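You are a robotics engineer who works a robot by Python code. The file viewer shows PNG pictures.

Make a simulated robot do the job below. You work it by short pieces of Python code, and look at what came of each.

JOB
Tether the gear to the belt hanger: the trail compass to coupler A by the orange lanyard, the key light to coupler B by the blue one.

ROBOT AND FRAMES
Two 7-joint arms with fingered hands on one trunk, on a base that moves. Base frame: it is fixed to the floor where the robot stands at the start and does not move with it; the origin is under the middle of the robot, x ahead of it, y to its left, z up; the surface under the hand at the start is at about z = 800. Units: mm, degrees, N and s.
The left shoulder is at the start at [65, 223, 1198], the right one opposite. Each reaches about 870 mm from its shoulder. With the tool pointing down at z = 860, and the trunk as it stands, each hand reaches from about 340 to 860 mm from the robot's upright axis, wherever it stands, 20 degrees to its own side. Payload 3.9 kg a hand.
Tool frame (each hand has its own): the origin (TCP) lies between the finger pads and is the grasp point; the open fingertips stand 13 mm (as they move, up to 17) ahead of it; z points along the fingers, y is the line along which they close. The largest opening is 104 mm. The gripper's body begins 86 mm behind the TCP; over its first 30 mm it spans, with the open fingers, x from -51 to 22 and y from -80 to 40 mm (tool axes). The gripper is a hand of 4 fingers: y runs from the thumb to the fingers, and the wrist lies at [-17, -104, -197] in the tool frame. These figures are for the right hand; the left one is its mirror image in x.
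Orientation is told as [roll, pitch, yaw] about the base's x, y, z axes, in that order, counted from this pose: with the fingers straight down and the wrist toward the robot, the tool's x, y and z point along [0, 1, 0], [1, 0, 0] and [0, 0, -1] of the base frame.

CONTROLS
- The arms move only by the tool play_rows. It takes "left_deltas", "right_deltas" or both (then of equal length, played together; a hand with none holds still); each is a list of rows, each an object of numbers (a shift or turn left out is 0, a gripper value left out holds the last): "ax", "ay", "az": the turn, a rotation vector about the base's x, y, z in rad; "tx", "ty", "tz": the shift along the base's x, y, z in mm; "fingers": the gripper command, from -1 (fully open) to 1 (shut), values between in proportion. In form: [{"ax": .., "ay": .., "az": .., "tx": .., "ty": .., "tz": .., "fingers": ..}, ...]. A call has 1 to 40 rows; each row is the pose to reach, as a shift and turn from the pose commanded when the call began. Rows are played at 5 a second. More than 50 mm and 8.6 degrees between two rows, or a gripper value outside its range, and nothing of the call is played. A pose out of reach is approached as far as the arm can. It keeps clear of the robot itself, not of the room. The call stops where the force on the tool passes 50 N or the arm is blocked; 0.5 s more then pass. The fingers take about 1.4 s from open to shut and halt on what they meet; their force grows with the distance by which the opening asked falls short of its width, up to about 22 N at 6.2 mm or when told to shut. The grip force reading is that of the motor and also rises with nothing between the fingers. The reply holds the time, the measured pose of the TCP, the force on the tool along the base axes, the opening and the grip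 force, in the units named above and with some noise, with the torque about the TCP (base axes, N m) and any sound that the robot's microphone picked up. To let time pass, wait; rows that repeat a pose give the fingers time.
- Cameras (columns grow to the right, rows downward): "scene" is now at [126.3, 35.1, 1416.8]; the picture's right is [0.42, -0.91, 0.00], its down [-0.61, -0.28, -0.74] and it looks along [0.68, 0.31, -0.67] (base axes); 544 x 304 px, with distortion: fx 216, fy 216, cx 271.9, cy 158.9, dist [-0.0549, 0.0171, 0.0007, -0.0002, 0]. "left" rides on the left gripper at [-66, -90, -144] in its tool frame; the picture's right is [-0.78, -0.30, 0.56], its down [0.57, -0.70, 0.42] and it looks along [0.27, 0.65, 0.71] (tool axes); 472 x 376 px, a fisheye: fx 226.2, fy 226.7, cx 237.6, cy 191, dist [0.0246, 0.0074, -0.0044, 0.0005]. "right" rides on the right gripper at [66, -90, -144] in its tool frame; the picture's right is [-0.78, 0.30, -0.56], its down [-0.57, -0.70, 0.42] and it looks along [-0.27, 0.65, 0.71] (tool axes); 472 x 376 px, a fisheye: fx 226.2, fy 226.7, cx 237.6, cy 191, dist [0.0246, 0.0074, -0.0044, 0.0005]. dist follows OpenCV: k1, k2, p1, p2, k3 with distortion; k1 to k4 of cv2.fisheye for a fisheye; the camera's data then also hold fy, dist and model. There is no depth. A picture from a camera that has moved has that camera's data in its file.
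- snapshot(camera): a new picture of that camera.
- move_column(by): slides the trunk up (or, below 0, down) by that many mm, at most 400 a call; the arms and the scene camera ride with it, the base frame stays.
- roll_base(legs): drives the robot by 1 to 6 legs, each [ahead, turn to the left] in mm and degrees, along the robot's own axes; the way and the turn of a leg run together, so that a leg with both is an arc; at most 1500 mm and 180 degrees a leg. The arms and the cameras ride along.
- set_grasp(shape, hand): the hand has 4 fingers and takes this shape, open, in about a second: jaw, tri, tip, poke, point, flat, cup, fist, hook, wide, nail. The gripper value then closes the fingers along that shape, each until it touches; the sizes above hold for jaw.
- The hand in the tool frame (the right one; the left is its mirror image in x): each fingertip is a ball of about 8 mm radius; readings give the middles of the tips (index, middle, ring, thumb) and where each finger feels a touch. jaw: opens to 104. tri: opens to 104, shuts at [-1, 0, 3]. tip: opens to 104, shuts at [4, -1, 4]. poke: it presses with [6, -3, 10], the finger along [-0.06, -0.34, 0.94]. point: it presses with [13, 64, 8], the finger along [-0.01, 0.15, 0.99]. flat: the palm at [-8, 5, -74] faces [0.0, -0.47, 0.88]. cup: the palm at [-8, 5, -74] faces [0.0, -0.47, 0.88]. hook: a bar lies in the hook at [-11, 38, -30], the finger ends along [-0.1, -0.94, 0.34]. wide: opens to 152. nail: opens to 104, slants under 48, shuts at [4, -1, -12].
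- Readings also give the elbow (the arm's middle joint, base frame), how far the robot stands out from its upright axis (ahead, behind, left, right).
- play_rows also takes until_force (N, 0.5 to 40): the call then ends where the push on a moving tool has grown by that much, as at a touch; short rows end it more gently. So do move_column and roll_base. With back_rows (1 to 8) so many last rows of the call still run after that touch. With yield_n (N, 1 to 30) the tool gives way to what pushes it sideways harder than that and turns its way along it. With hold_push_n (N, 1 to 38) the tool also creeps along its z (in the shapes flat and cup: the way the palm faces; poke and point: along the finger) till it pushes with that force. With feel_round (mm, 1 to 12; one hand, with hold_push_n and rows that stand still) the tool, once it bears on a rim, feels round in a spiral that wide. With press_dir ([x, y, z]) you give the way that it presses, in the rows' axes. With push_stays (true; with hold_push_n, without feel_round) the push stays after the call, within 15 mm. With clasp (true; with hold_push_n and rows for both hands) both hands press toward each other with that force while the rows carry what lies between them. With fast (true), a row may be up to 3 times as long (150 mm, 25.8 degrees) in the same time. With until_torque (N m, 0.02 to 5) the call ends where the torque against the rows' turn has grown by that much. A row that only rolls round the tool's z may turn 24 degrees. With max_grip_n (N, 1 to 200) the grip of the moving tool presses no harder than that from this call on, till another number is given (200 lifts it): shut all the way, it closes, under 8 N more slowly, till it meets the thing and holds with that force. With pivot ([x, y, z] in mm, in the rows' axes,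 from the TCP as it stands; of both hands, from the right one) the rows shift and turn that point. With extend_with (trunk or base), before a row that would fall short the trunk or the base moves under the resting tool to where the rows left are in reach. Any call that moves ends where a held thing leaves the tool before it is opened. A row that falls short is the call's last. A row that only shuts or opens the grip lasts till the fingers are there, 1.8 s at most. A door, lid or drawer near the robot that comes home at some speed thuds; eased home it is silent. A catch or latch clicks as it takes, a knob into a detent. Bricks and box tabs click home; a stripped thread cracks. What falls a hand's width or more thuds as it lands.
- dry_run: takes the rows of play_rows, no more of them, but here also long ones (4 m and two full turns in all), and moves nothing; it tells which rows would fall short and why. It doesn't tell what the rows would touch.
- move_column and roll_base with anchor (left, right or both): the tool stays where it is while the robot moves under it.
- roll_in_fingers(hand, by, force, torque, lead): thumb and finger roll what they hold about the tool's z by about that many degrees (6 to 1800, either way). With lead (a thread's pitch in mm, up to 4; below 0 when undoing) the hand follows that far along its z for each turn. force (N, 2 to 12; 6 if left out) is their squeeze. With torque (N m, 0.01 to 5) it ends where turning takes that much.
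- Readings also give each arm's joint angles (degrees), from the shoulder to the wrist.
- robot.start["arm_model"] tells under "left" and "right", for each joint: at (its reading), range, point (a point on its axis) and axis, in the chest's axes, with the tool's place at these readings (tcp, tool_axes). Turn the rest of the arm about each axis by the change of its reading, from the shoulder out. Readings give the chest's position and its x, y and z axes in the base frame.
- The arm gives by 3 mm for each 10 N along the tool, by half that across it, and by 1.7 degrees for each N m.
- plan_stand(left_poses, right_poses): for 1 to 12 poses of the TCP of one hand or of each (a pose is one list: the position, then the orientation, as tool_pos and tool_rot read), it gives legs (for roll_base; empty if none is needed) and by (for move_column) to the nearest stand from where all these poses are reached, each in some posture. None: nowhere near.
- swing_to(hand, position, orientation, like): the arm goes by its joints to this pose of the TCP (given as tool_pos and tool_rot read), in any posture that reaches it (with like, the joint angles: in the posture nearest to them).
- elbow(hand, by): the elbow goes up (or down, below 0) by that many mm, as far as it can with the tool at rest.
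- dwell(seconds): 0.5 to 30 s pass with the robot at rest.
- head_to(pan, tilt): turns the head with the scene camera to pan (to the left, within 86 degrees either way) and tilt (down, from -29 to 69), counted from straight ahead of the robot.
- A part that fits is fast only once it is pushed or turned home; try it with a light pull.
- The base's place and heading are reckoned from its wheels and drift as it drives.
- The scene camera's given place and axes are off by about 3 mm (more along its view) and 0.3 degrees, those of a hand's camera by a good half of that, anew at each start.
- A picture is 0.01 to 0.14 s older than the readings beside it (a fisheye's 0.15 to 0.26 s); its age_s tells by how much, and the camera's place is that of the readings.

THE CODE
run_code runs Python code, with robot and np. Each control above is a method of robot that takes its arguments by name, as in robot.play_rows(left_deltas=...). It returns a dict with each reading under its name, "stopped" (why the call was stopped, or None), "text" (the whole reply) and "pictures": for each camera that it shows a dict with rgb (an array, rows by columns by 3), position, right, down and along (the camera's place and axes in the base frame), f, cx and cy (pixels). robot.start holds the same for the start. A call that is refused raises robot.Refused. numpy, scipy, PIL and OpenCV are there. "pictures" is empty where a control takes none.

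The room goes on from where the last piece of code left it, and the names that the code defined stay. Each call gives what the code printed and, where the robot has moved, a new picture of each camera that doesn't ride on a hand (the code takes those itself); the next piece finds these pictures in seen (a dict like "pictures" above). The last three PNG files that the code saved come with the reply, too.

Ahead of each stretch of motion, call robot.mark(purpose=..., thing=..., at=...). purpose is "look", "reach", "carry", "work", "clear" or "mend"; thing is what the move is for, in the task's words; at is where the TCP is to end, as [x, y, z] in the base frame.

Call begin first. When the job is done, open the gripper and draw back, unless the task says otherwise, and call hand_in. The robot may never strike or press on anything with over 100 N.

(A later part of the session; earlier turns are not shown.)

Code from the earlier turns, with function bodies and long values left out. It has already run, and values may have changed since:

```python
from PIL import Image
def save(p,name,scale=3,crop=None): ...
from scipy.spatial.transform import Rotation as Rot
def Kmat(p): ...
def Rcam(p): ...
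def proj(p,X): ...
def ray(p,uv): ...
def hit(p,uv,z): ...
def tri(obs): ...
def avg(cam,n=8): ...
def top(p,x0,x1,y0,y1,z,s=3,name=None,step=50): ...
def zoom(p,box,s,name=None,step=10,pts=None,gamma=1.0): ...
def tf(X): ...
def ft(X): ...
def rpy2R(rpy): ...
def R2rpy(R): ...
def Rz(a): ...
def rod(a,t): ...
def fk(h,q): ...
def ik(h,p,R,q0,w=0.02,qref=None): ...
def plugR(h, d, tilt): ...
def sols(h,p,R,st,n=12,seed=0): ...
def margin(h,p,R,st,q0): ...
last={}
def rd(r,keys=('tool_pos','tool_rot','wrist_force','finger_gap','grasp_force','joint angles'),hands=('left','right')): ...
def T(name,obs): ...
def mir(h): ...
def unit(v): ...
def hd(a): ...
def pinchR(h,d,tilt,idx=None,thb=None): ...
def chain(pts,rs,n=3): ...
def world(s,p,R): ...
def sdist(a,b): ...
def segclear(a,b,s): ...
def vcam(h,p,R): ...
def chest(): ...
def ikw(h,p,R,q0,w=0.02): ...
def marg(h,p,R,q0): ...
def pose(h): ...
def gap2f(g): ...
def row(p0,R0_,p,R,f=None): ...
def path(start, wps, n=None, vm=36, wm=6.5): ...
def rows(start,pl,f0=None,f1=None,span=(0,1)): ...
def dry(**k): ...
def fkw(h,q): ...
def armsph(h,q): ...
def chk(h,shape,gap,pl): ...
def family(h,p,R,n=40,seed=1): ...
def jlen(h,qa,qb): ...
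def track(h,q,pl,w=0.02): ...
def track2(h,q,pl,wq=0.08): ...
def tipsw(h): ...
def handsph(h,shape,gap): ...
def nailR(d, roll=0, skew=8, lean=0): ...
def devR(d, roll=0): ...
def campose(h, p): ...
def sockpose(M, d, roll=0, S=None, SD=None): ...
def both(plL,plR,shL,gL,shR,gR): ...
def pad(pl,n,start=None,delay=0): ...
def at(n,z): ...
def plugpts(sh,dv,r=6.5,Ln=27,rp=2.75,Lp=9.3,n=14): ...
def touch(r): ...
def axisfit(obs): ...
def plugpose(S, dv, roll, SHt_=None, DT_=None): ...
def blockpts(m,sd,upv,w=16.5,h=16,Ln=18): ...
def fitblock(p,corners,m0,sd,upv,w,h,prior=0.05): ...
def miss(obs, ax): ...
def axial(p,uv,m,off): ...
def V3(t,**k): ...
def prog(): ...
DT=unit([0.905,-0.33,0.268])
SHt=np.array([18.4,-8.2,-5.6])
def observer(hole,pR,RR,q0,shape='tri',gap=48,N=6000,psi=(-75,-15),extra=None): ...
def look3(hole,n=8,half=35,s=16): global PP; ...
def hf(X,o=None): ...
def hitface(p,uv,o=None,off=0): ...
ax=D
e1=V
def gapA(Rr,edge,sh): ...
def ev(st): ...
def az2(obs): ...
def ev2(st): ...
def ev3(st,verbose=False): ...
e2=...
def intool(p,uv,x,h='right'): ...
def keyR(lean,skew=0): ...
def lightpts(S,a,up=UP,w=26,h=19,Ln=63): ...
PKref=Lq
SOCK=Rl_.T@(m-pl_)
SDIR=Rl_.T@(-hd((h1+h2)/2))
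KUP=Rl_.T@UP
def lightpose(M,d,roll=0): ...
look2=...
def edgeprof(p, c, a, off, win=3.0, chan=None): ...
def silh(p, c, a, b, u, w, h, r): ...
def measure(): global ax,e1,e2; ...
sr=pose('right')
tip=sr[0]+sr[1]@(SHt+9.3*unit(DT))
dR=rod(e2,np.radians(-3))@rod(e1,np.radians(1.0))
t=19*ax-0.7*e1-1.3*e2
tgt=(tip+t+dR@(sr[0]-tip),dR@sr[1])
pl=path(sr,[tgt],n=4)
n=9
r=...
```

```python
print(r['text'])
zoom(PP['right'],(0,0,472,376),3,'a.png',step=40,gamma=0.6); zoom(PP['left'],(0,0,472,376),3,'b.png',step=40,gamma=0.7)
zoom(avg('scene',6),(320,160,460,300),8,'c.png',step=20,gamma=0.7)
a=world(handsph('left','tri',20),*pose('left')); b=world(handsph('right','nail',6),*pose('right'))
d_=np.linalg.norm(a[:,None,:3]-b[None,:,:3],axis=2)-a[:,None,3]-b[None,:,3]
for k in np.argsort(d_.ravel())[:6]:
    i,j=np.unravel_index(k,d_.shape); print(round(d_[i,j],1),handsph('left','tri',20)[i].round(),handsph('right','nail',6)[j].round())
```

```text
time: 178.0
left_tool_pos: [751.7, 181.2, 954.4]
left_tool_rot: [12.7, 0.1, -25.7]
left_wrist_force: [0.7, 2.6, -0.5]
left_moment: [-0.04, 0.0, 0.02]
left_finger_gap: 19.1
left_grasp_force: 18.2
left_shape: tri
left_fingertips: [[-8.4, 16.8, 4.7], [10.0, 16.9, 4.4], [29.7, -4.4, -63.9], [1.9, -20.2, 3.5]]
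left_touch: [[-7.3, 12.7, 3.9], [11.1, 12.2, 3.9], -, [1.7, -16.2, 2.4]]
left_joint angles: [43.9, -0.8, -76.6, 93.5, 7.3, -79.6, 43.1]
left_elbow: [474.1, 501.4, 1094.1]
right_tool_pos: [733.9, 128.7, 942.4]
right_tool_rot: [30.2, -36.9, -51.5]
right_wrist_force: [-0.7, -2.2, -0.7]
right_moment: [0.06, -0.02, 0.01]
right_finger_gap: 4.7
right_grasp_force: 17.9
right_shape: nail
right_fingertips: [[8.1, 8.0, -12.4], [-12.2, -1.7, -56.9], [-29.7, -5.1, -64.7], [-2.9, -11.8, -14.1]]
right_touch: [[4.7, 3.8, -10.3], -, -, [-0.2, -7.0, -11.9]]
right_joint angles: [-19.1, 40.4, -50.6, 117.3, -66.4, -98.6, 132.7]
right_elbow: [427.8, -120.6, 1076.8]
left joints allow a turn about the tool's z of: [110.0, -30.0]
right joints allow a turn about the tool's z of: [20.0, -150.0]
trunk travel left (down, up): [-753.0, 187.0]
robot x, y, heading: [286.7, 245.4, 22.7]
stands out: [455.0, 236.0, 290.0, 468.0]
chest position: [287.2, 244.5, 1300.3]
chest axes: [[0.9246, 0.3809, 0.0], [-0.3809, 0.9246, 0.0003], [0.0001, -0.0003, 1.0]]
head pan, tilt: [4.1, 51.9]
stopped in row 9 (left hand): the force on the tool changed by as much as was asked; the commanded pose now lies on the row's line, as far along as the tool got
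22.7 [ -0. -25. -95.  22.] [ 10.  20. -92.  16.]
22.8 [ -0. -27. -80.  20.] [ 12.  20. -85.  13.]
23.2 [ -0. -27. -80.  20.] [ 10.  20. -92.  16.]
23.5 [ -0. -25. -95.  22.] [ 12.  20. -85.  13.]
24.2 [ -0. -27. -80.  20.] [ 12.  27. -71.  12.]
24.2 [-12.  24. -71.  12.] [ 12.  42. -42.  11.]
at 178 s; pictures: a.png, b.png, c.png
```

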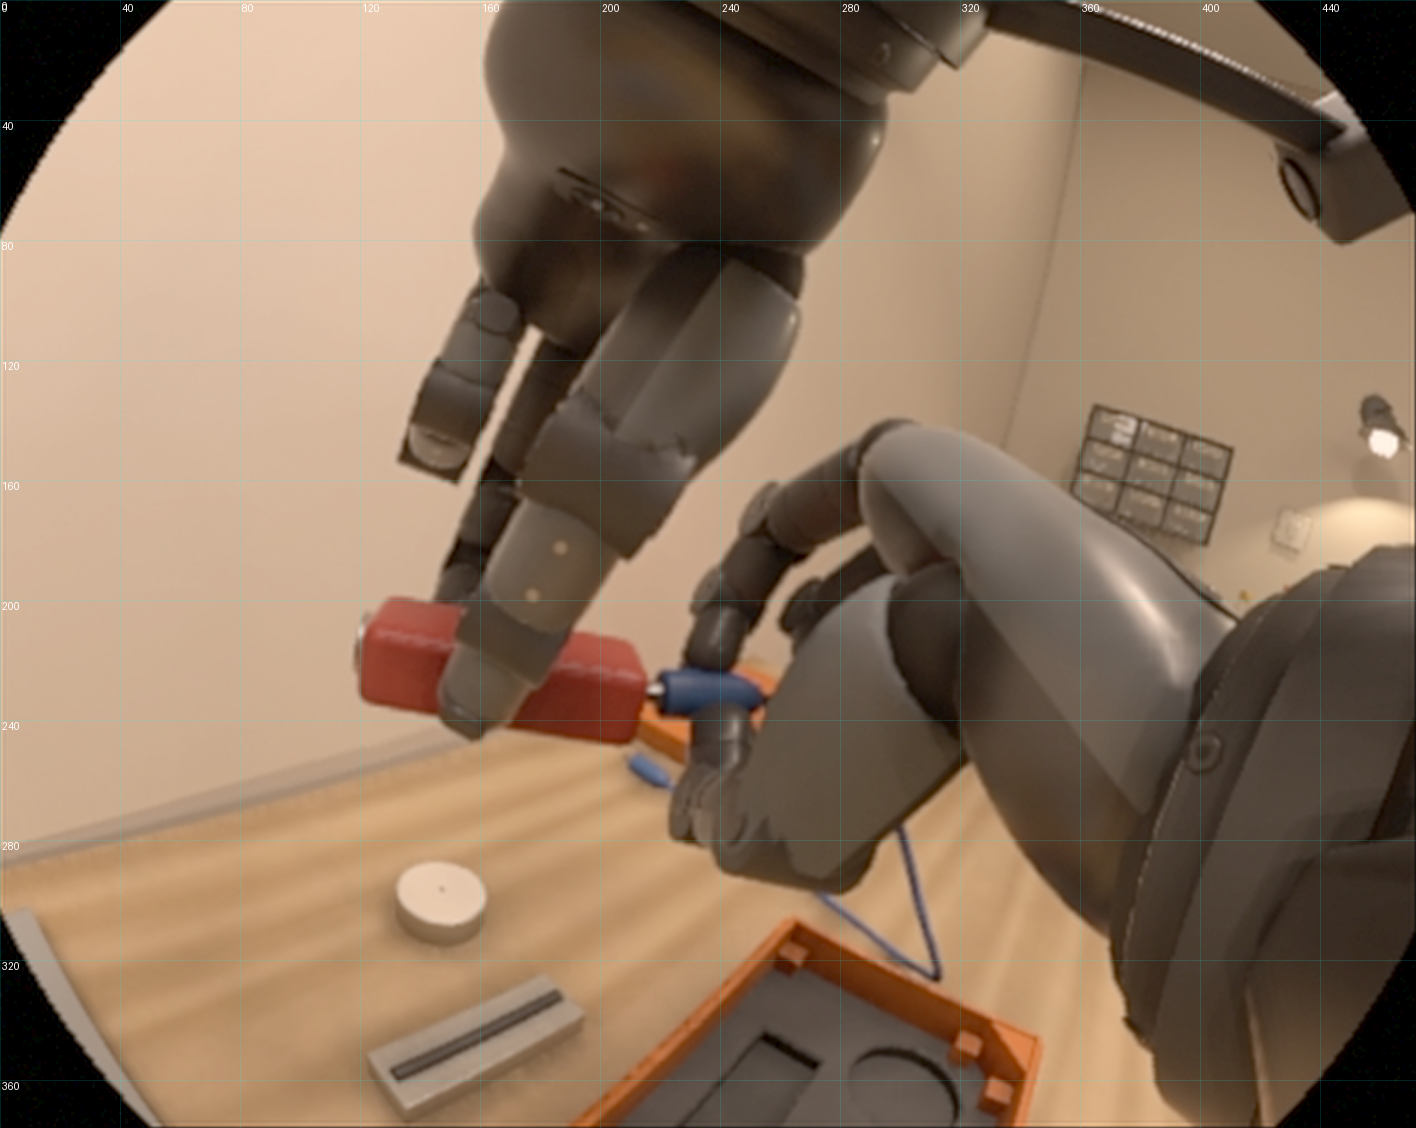

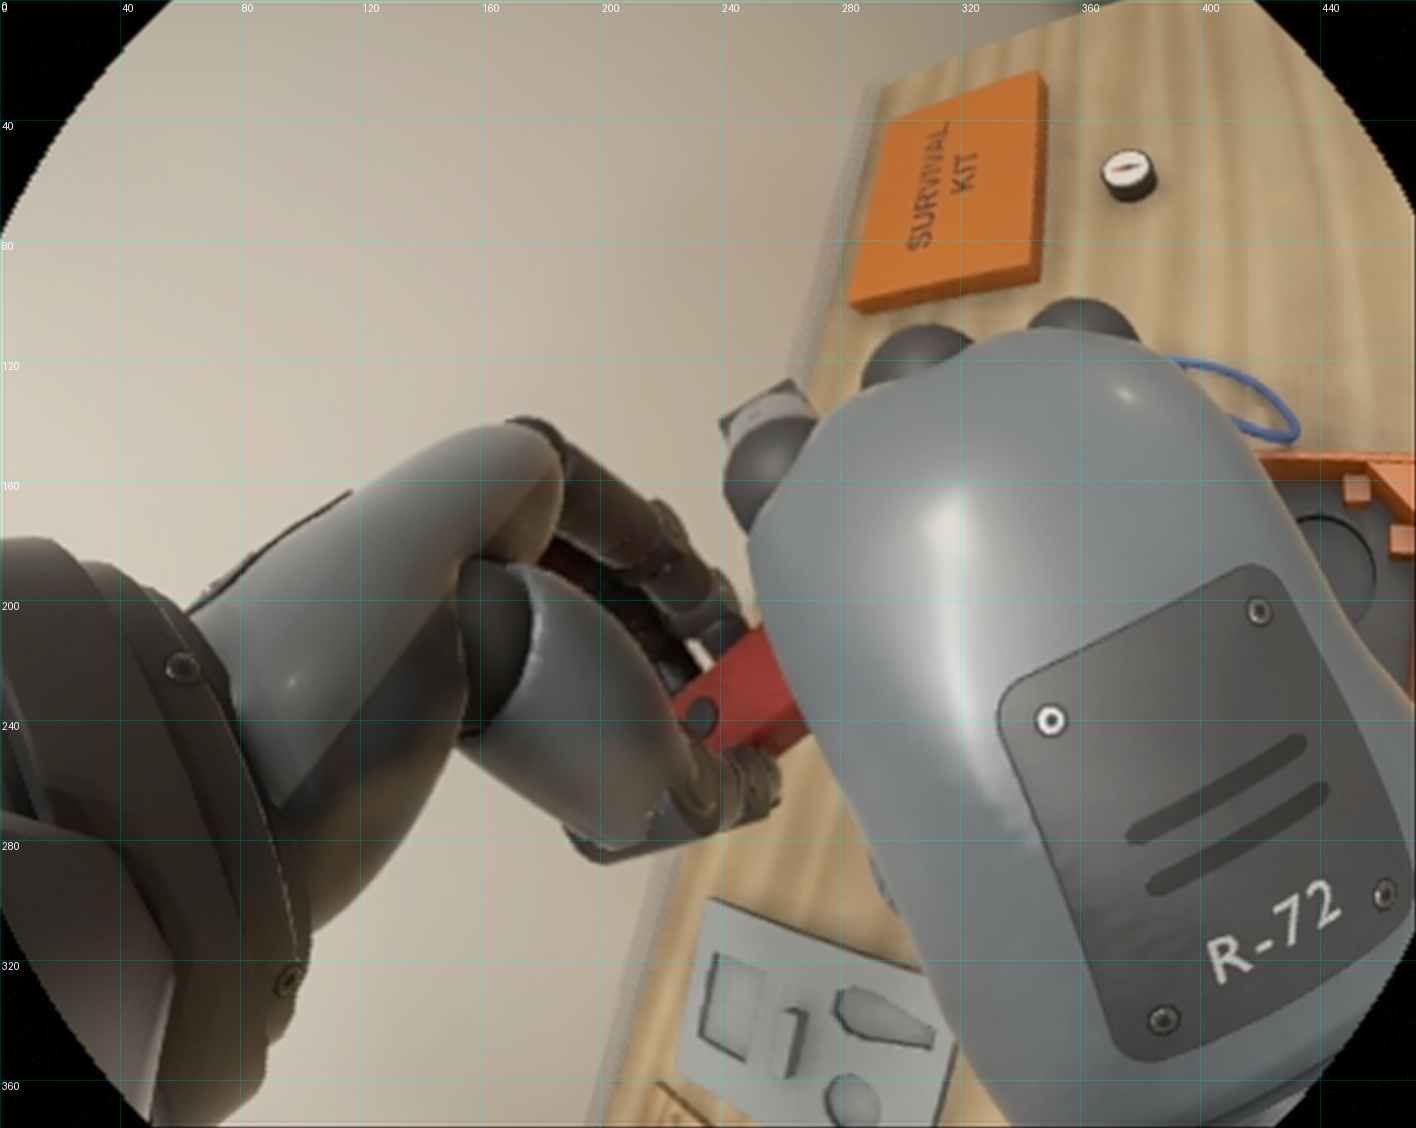

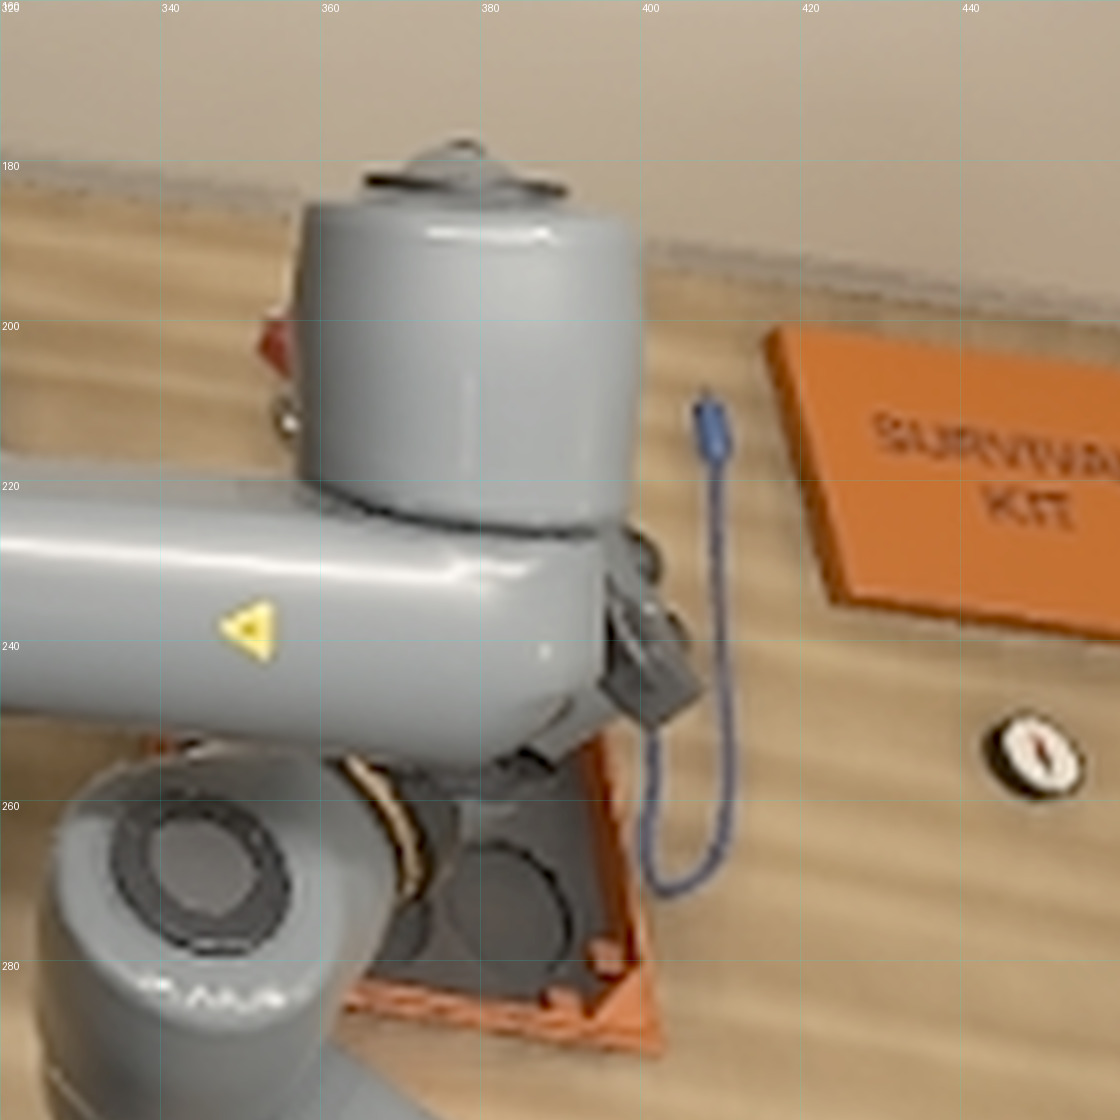

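```python
pr0=pose('right')[0]; plft0=pose('left')[0]; Rl0=pose('left')[1]; Rr0=pose('right')[1]
def ang():
    a=np.degrees(Rot.from_matrix(pose('left')[1]@Rl0.T).as_rotvec()); b=np.degrees(Rot.from_matrix(pose('right')[1]@Rr0.T).as_rotvec())
    print('rot L',[round(a@e,1) for e in (ax,e1,e2)],'R',[round(b@e,1) for e in (ax,e1,e2)],'moments',last['left_moment'],last['right_moment'],last['left_fingertips'],last['right_fingertips'])
ks=(0,3,6,9,12,14,14,14)
r=robot.play_rows(right_deltas=[V3(k*ax,fingers=1) for k in ks],left_deltas=[dict(fingers=1)]*len(ks),max_grip_n=22); rd(r); touch(r); prog(); ang()
Rq=avg('right',6); zoom(Rq,(170,195,270,265),12,'a.png',step=5,gamma=0.6)
```

```text
stopped: None t 179.7
  left {'tool_pos': [754.9, 186.5, 953.5], 'tool_rot': [13.0, 0.2, -25.3], 'wrist_force': [7.6, 13.0, -0.4], 'finger_gap': 18.9, 'grasp_force': 21.4, 'joint angles': [43.9, -0.4, -76.4, 93.4, 7.2, -79.7, 43.0]}
  right {'tool_pos': [738.7, 137.7, 942.5], 'tool_rot': [30.2, -36.9, -51.8], 'wrist_force': [-7.5, -12.7, -1.1], 'finger_gap': 4.7, 'grasp_force': 22.1, 'joint angles': [-17.6, 38.6, -50.7, 116.3, -66.4, -99.0, 131.4]}
  > left joints allow a turn about the tool's z of: [110.0, -30.0]
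  > right joints allow a turn about the tool's z of: [20.0, -150.0]
['left_mean force: [7.29, 13.34, -0.35]', 'left_touch: [[-8.0, 11.9, 4.1], [11.4, 12.6, 3.9], -, [2.9, -15.7, 3.4]]', 'right_mean force: [-7.47, -12.9, -0.58]', 'right_touch: [[5.1, 3.1, -11.5], -, -, [-1.8, -5.6, -11.9]]']
advance R 10.2 L 6.2 lat -0.5 0.2 force [np.float64(-14.7), np.float64(1.4), np.float64(-1.2)]
rot L [np.float64(0.1), np.float64(-0.3), np.float64(0.4)] R [np.float64(0.0), np.float64(0.0), np.float64(-0.3)] moments [0.02, 0.0, 0.05] [0.13, -0.1, 0.08] [[-8.4, 16.8, 4.7], [10.5, 18.4, 4.1], [29.7, -4.4, -63.9], [5.0, -20.5, 2.3]] [[8.1, 8.0, -12.4], [-12.2, -1.7, -56.9], [-29.7, -5.1, -64.7], [-4.9, -10.5, -14.9]]
at 180 s; pictures: scene, a.png
```

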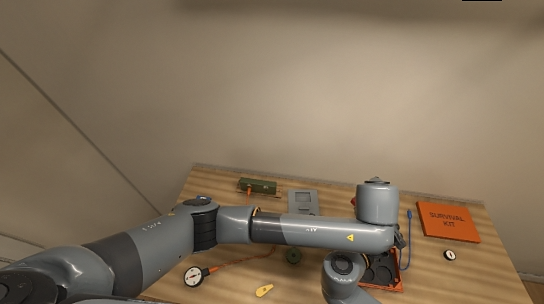

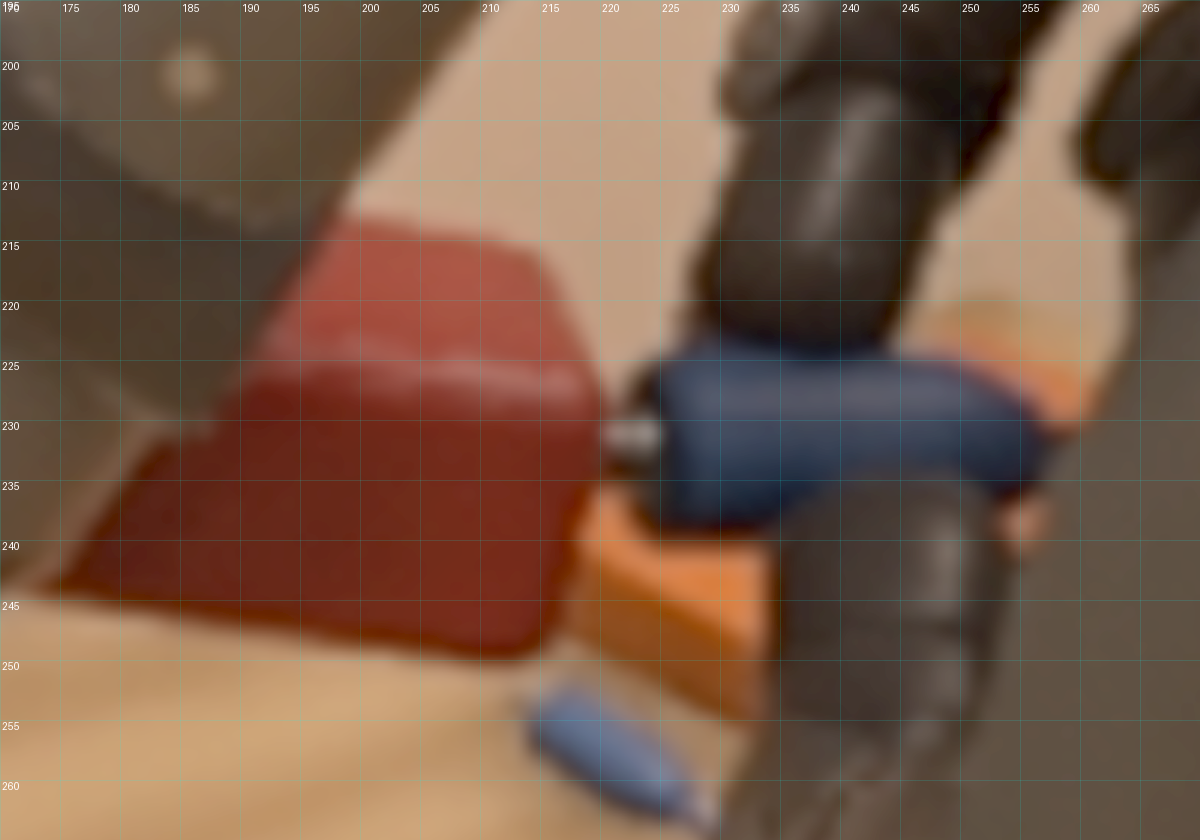

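```python
sr=pose('right'); sl=pose('left')
tipT=SHt+(9.3-6.5)*unit(DT); tip=sr[0]+sr[1]@tipT
axr=unit(np.cross(ax,-0.64*e1+0.77*e2)); dR=rod(axr,np.radians(8))
tgt=(tip+dR@(sr[0]-tip)+0.7*e1+1.0*ax,dR@sr[1]); print(tgt[0]-sr[0],R2rpy(tgt[1]))
a=world(handsph('left','tri',20),*sl)
for nm,ps in (('now',sr),('turned',tgt),('turned+6',(tgt[0]+6*ax,tgt[1]))):
    b=world(handsph('right','nail',6),*ps); d_=np.linalg.norm(a[:,None,:3]-b[None,:,:3],axis=2)-a[:,None,3]-b[None,:,3]
    i,j=np.unravel_index(d_.argmin(),d_.shape); print(nm,round(d_[i,j],1),handsph('left','tri',20)[i].round(),handsph('right','nail',6)[j].round(),'cam',d_[:,-3:].min().round(1),d_[-3:].min().round(1))
pl=path(sr,[tgt],n=5); both([sl]*5,pl,'tri',20,'nail',6); dry(right_deltas=rows(sr,pl))
zoom(avg('right',4),(0,0,472,376),3,'a.png',step=40,gamma=0.6)
```

```text
[-1.8  2.2 -2.3] [ 36.7 -33.7 -60.7]
now 18.0 [ -0. -27. -80.  20.] [ 12.  20. -85.  13.] cam 67.5 41.3
turned 22.8 [ -0. -27. -80.  20.] [ 12.  20. -85.  13.] cam 63.8 49.3
turned+6 17.4 [ -0. -27. -80.  20.] [ 12.  20. -85.  13.] cam 65.9 51.4
hand gap [18, 19, 21, 22, 22]
[  47.2    1.   -78.3   94.     9.9  -79.1   46.2    0.   487.8  511.3 1104. ] 
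 [ -25.3   25.8  -42.   113.1  -75.6  -91.5  133.8    0.   371.8  -71.8 1050.4]
every row is in reach
right fingertips at the last pose, as now bent (base frame): [[737.0, 144.0, 957.0], [689.0, 143.0, 972.0], [673.0, 133.0, 965.0], [720.0, 149.0, 942.0]]
at 180 s; pictures: scene, a.png
```

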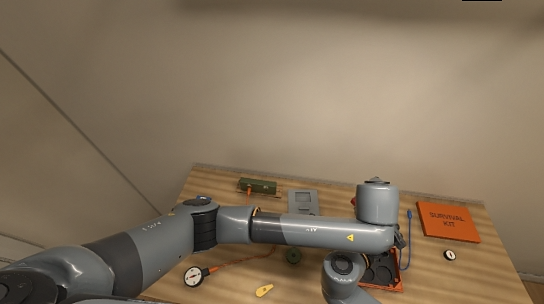

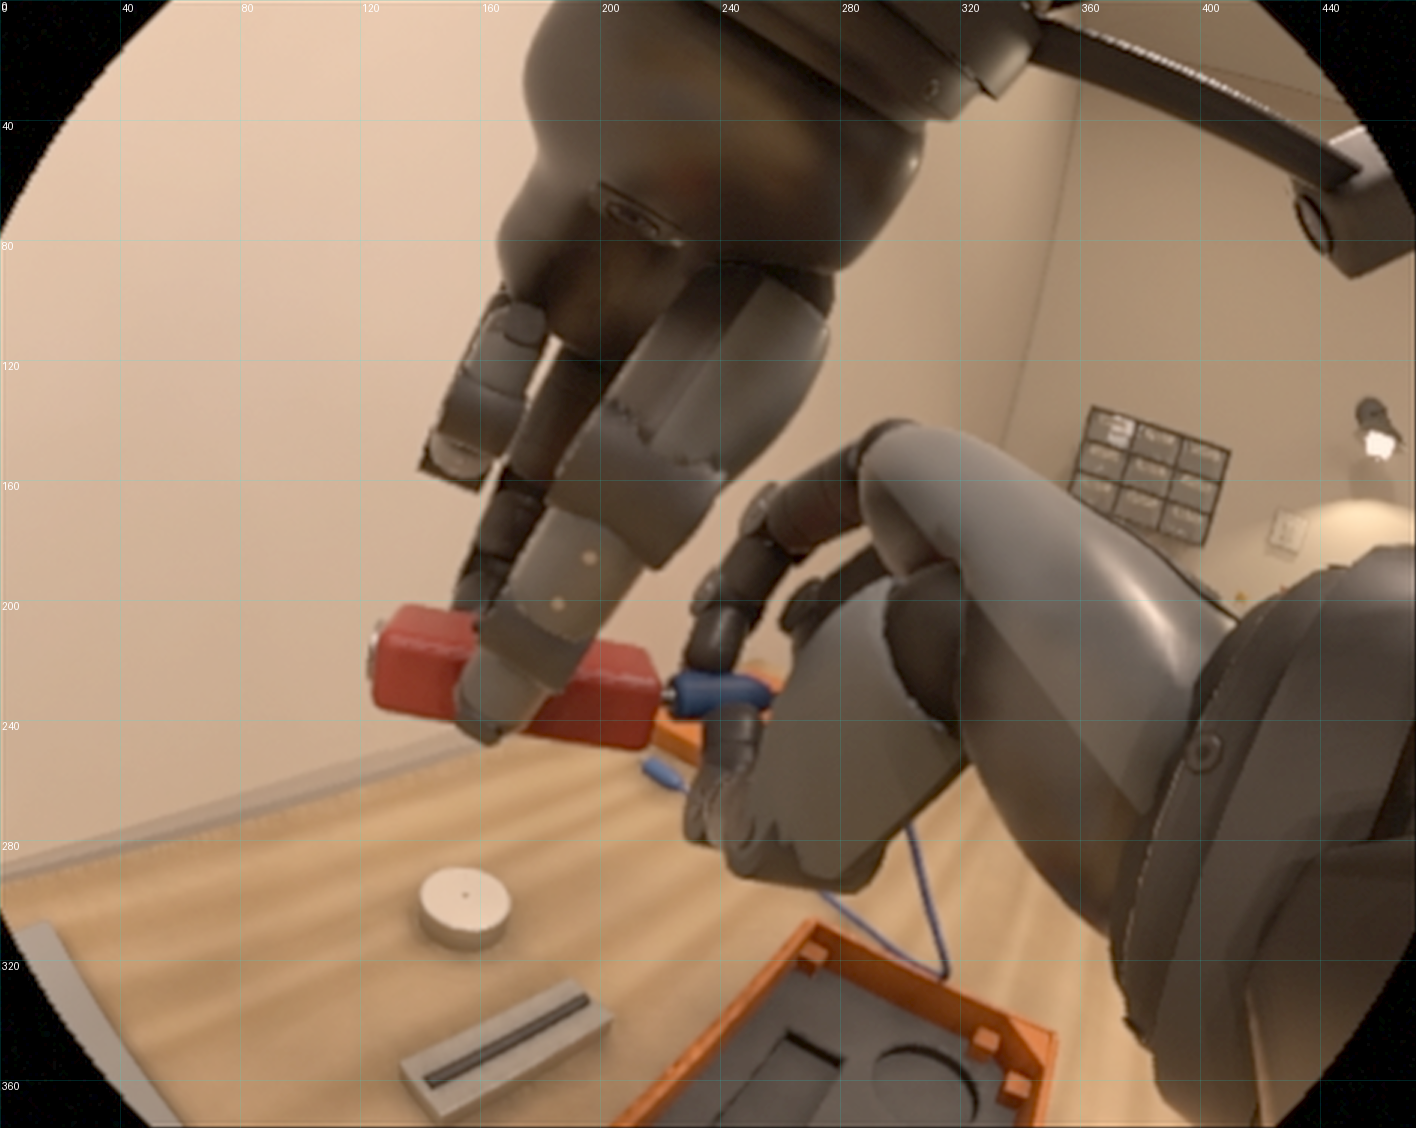

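```python
r=robot.play_rows(right_deltas=rows(sr,pl+[pl[-1]]*2)); rd(r); touch(r); prog(); ang()
Rq=avg('right',6); zoom(Rq,(170,195,270,265),12,'a.png',step=5,gamma=0.6)
```

```text
stopped: None t 181.2
  left {'tool_pos': [754.8, 186.7, 953.3], 'tool_rot': [13.1, 0.1, -25.5], 'wrist_force': [6.3, 13.4, 0.0], 'finger_gap': 18.9, 'grasp_force': 22.1, 'joint angles': [43.9, -0.4, -76.5, 93.4, 7.2, -79.7, 42.9]}
  right {'tool_pos': [736.7, 139.1, 939.5], 'tool_rot': [36.4, -33.9, -60.5], 'wrist_force': [-6.5, -14.0, -0.5], 'finger_gap': 4.3, 'grasp_force': 21.9, 'joint angles': [-19.5, 32.6, -48.0, 113.6, -69.3, -98.9, 136.1]}
  > right joints allow a turn about the tool's z of: [20.0, -160.0]
['left_mean force: [6.77, 13.48, -0.47]', 'left_touch: [[-7.9, 11.0, 4.0], [12.0, 13.4, 4.2], -, [2.8, -16.2, 2.5]]', 'right_mean force: [-6.35, -14.02, -0.03]', 'right_touch: [[5.2, 3.6, -11.0], -, -, [-2.0, -6.0, -12.0]]']
advance R 10.6 L 6.3 lat 1.9 -2.8 force [np.float64(-15.4), np.float64(-0.0), np.float64(-0.6)]
rot L [np.float64(-0.0), np.float64(-0.4), np.float64(0.2)] R [np.float64(0.0), np.float64(-5.9), np.float64(-5.4)] moments [0.08, -0.02, -0.02] [0.1, -0.04, 0.13] [[-8.1, 16.3, 3.6], [11.2, 17.3, 3.6], [29.7, -4.4, -63.9], [4.1, -21.4, 2.6]] [[8.1, 8.0, -12.4], [-12.2, -1.7, -56.9], [-29.7, -5.1, -64.7], [-5.5, -9.9, -14.9]]
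at 181 s; pictures: scene, a.png
```

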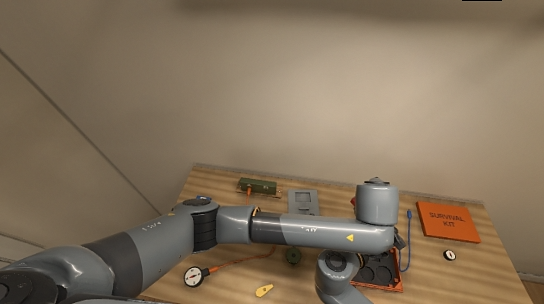

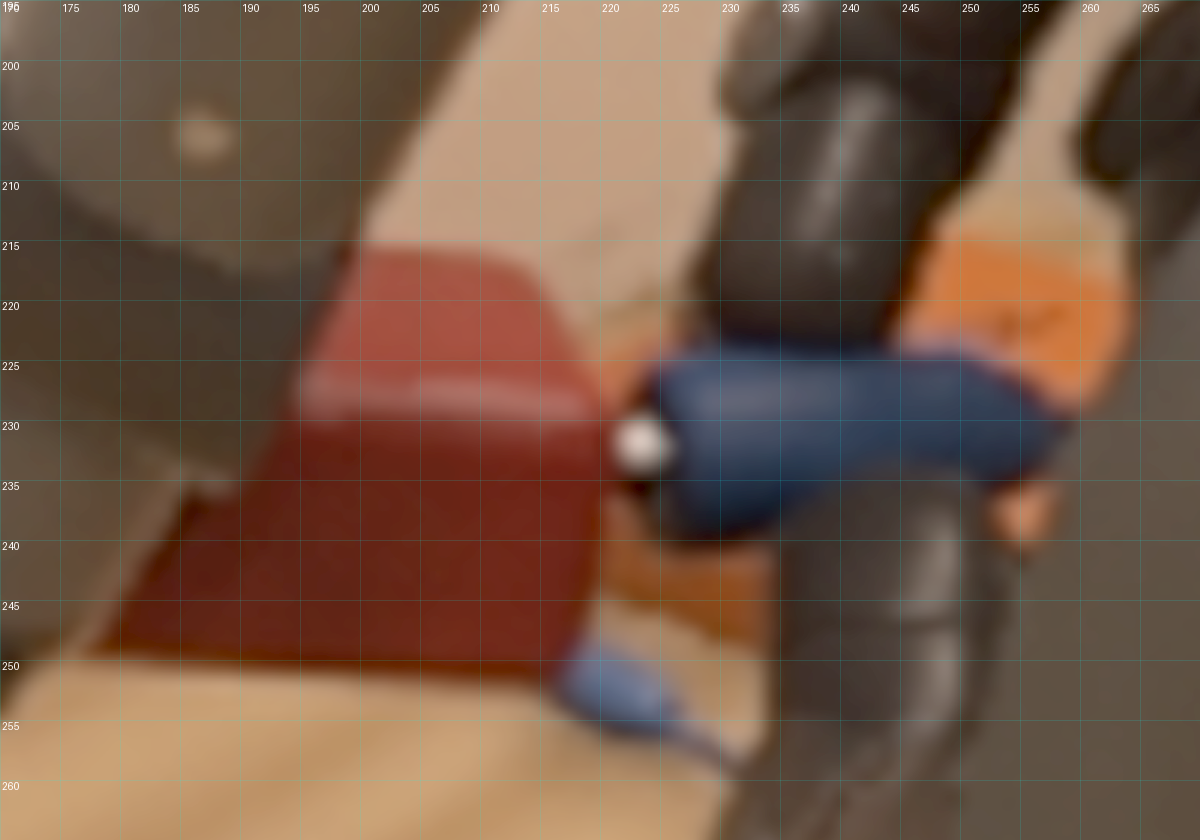

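```python
PP={c:avg(c,8) for c in ['right','left']}
p_,R_=campose('right',PP['right']); pl_,Rl_=campose('left',PP['left']); m=pl_+Rl_@SOCK
a=-unit(Rl_@SDIR); u=unit(Rl_@KUP); b=np.cross(u,a)
pts=np.r_[plugpts(p_+R_@(SHt-6.5*unit(DT)),R_@DT),lightpts(m,a,u,w=25,h=19)]
zoom(PP['right'],(110,180,280,275),9,'a.png',step=10,gamma=0.6,pts=pts)
im1=zoom(PKref,(205,185,300,280),8,None,step=5,gamma=0.6); im2=zoom(PP['left'],(205,185,300,280),8,None,step=5,gamma=0.6)
W_=Image.new('RGB',(1520,760)); W_.paste(im1,(0,0)); W_.paste(im2,(760,0)); W_.save('b.png')
p=PP['right']
for k in (6,9,12,15,18,21,24,27,52,55,58,61):
    lo,hi=silh(p,m+k*a,a,b,u,25,19,3); o1,u1,n=edgeprof(p,m+k*a,a,lo-2,4); o2,u2,_=edgeprof(p,m+k*a,a,hi-2,4)
    print('  light',k,'edges off',round(o1-lo,2),round(o2-hi,2),u1.round(1),u2.round(1))
print(n@e1,n@e2)
```

```text
light 6 edges off -3.95 -5.4 [217.1 254.5] [217.2 221.4]
  light 9 edges off -2.55 -2.15 [213.2 252.7] [213.4 216.9]
  light 12 edges off -2.3 -1.45 [209.3 252.5] [209.5 215.8]
  light 15 edges off -1.9 -1.35 [205.3 252. ] [205.5 215.5]
  light 18 edges off -1.6 -1.4 [201.3 251.7] [201.6 215.5]
  light 21 edges off -1.4 -5.45 [197.3 251.4] [197.5 220.9]
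  light 24 edges off -1.3 -3.25 [193.2 251.3] [193.5 217.7]
  light 27 edges off -1.15 -3.3 [189.1 251.1] [189.4 217.7]
  light 52 edges off 0.7 1.25 [153.7 248.2] [154.6 209.6]
  light 55 edges off 0.9 1.15 [149.4 247.8] [150.4 209.5]
  light 58 edges off 1.2 1.35 [145.1 247.2] [146.1 209. ]
  light 61 edges off 1.35 1.45 [140.7 246.9] [141.8 208.6]
-0.4382543241004317 0.8987213309441447
at 181 s; pictures: a.png, b.png
```

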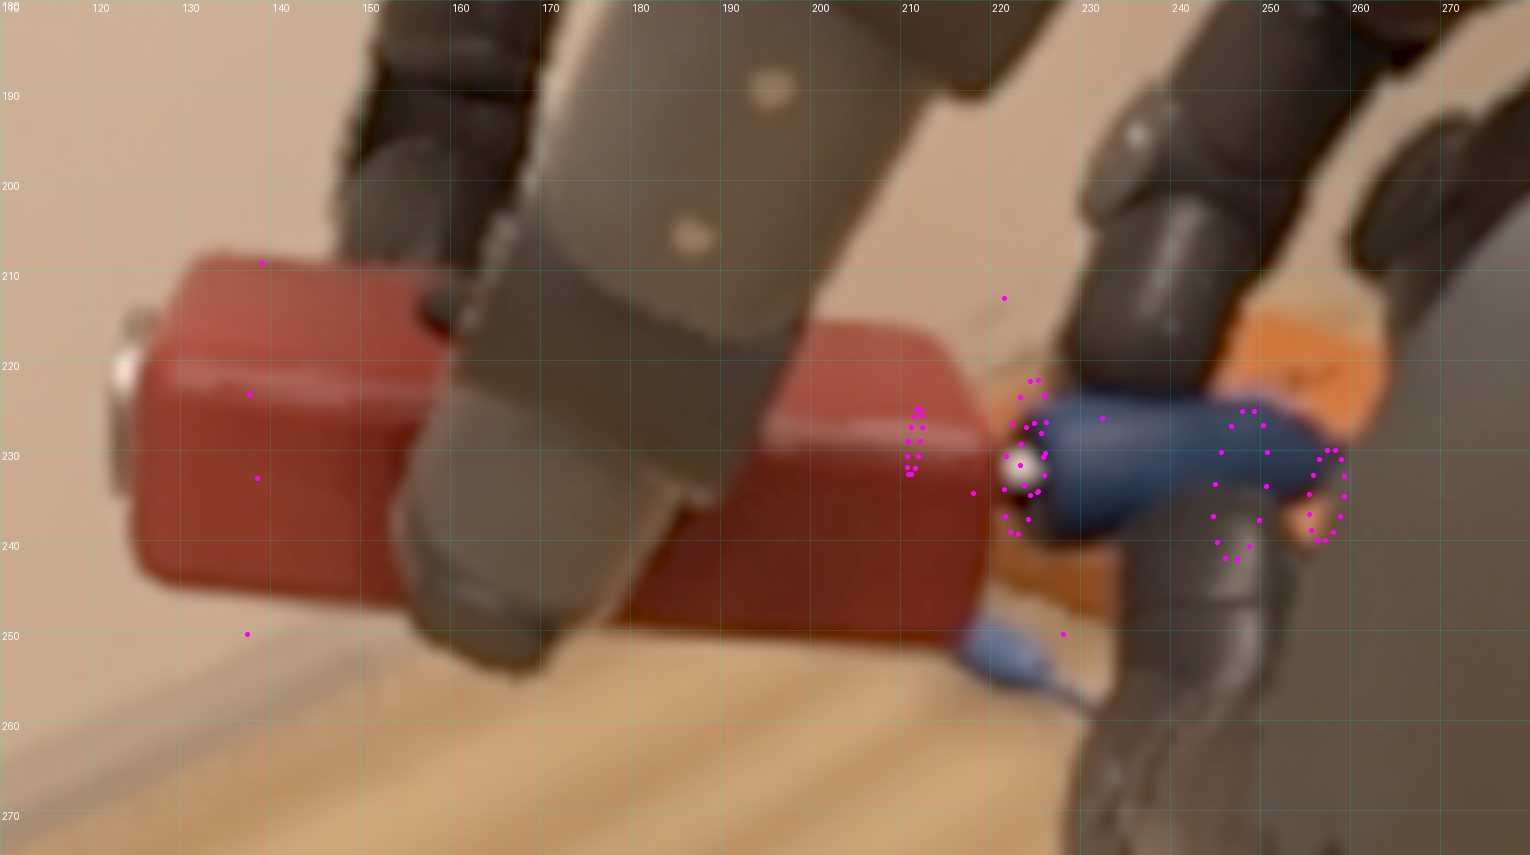

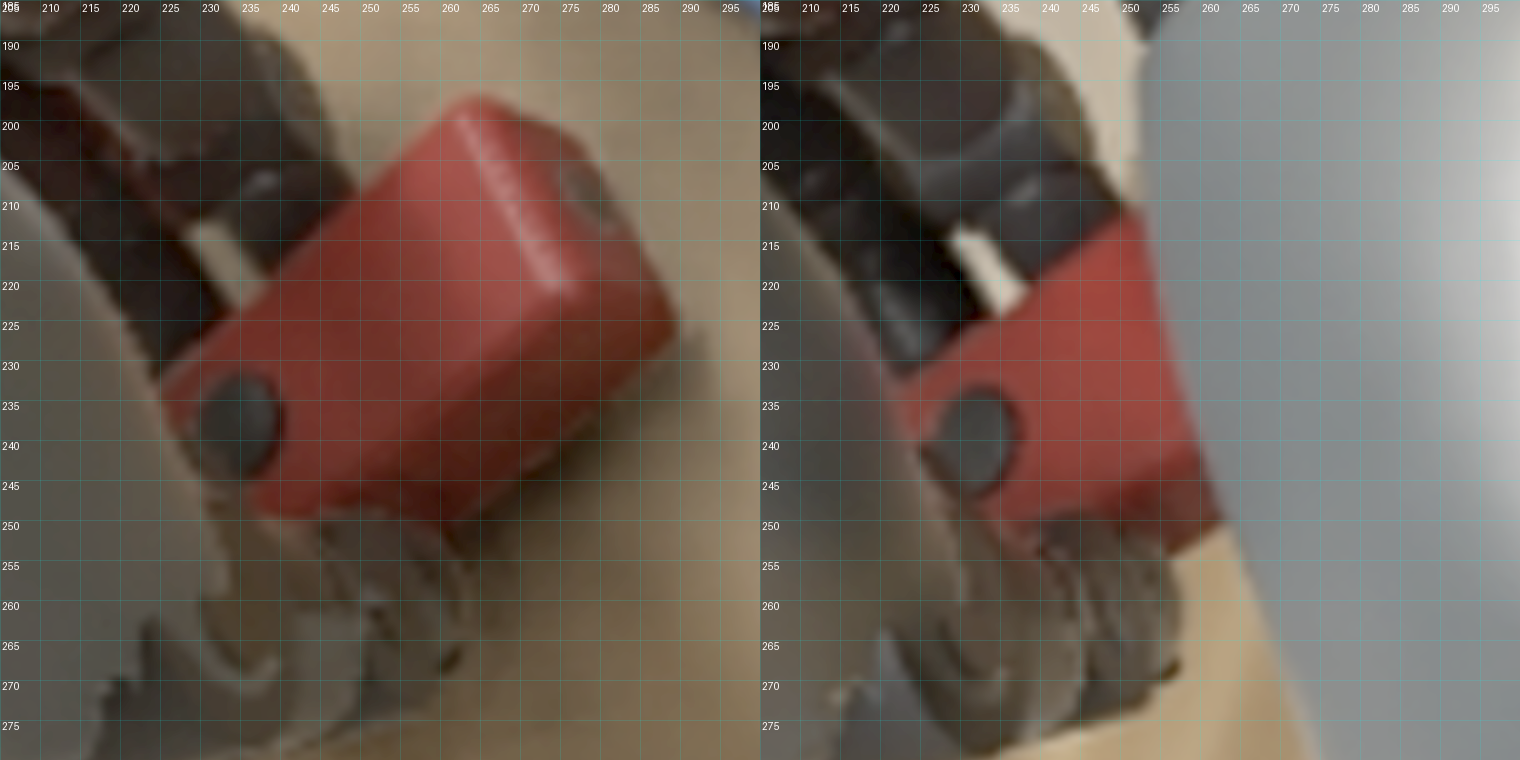

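```python
sr=pose('right'); sl=pose('left')
tip=sr[0]+sr[1]@tipT+1.5*e1-1.5*e2; print(tip, sl[0]+sl[1]@SOCK)
dL=rod(e2,np.radians(6.5)); dR=rod(e2,np.radians(-2.5))@rod(e1,np.radians(-1.5))
tL=(tip+dL@(sl[0]-tip),dL@sl[1]); tR=(tip+dR@(sr[0]-tip)+1.0*ax,dR@sr[1]); print(tL[0]-sl[0],tR[0]-sr[0])
plL=path(sl,[tL],n=6); plR=path(sr,[tR],n=6); plL+=[plL[-1]]*2; plR+=[plR[-1]]*2
a=world(handsph('left','tri',20),*tL)
for nm,ps in (('turned',tR),('turned+6',(tR[0]+6*ax,tR[1]))):
    b=world(handsph('right','nail',6),*ps); d_=np.linalg.norm(a[:,None,:3]-b[None,:,:3],axis=2)-a[:,None,3]-b[None,:,3]
    i,j=np.unravel_index(d_.argmin(),d_.shape); print(nm,round(d_[i,j],1),handsph('left','tri',20)[i].round(),handsph('right','nail',6)[j].round(),'cam',d_[:,-3:].min().round(1),d_[-3:].min().round(1))
both(plL,plR,'tri',20,'nail',6); kw=dict(left_deltas=rows(sl,plL),right_deltas=rows(sr,plR)); dry(**kw)
```

```text
[739.3 161.1 946.5] [738.7 154.2 946.8]
[-3.   1.6 -0. ] [-0.4  1.2 -0.6]
turned 20.5 [ -0. -27. -80.  20.] [ 12.  20. -85.  13.] cam 65.0 56.6
turned+6 15.2 [ -0. -27. -80.  20.] [ 12.  20. -85.  13.] cam 67.5 58.1
hand gap [23, 22, 21, 21, 20, 20, 20, 20]
[  48.4    0.2  -79.8   93.2    9.   -82.8   53.2    0.   491.4  506.  1108.5] 
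 [ -28.3   18.4  -38.   111.1  -80.6  -87.5  133.7    0.   344.4  -45.3 1045.7]
every row is in reach
left fingertips at the last pose, as now bent (base frame): [[761.0, 170.0, 949.0], [768.0, 187.0, 953.0], [748.0, 198.0, 1024.0], [730.0, 193.0, 953.0]]
right fingertips at the last pose, as now bent (base frame): [[736.0, 145.0, 956.0], [688.0, 145.0, 971.0], [672.0, 136.0, 964.0], [720.0, 151.0, 942.0]]
at 181 s; pictures: scene
```

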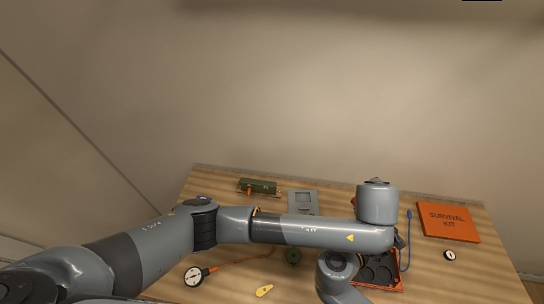

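```python
r=robot.play_rows(**kw); rd(r); touch(r); prog(); ang()
PP={c:avg(c,6) for c in ['right','left']}
zoom(PP['right'],(110,180,280,275),9,'a.png',step=10,gamma=0.6)
im2=zoom(PP['left'],(205,185,300,280),8,None,step=5,gamma=0.6); W_.paste(im2,(760,0)); W_.save('b.png')
```

```text
stopped: None t 182.9
  left {'tool_pos': [749.9, 186.3, 953.1], 'tool_rot': [12.8, 0.2, -19.3], 'wrist_force': [4.8, 10.5, 1.1], 'finger_gap': 18.9, 'grasp_force': 21.9, 'joint angles': [45.8, -1.0, -78.4, 92.9, 7.0, -83.2, 50.8]}
  right {'tool_pos': [737.1, 140.0, 938.1], 'tool_rot': [38.0, -32.9, -64.1], 'wrist_force': [-4.1, -10.5, -0.6], 'finger_gap': 3.7, 'grasp_force': 21.3, 'joint angles': [-20.8, 28.2, -45.6, 112.0, -71.6, -98.1, 136.5]}
  > left joints allow a turn about the tool's z of: [110.0, -20.0]
  > right joints allow a turn about the tool's z of: [20.0, -130.0]
  > heard: snap
['left_mean force: [3.47, 10.83, 0.32]', 'left_touch: [[-8.5, 10.8, 3.8], [11.0, 12.2, 4.0], -, [1.5, -15.7, 2.5]]', 'right_mean force: [-2.98, -11.19, -1.15]', 'right_touch: [[4.8, 4.4, -9.9], -, -, [-0.4, -5.7, -11.9]]']
advance R 11.6 L 3.9 lat 1.9 -4.2 force [np.float64(-11.2), np.float64(-0.7), np.float64(-0.7)]
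rot L [np.float64(0.1), np.float64(-0.1), np.float64(6.4)] R [np.float64(-0.1), np.float64(-7.5), np.float64(-8.1)] moments [0.07, -0.01, -0.12] [0.09, -0.06, 0.13] [[-8.1, 16.3, 3.6], [11.2, 17.3, 3.6], [29.7, -4.4, -63.9], [1.3, -22.8, 2.8]] [[8.1, 8.0, -12.4], [-12.2, -1.7, -56.9], [-29.7, -5.1, -64.7], [-5.5, -9.9, -14.9]]
at 183 s; pictures: scene, a.png, b.png
```

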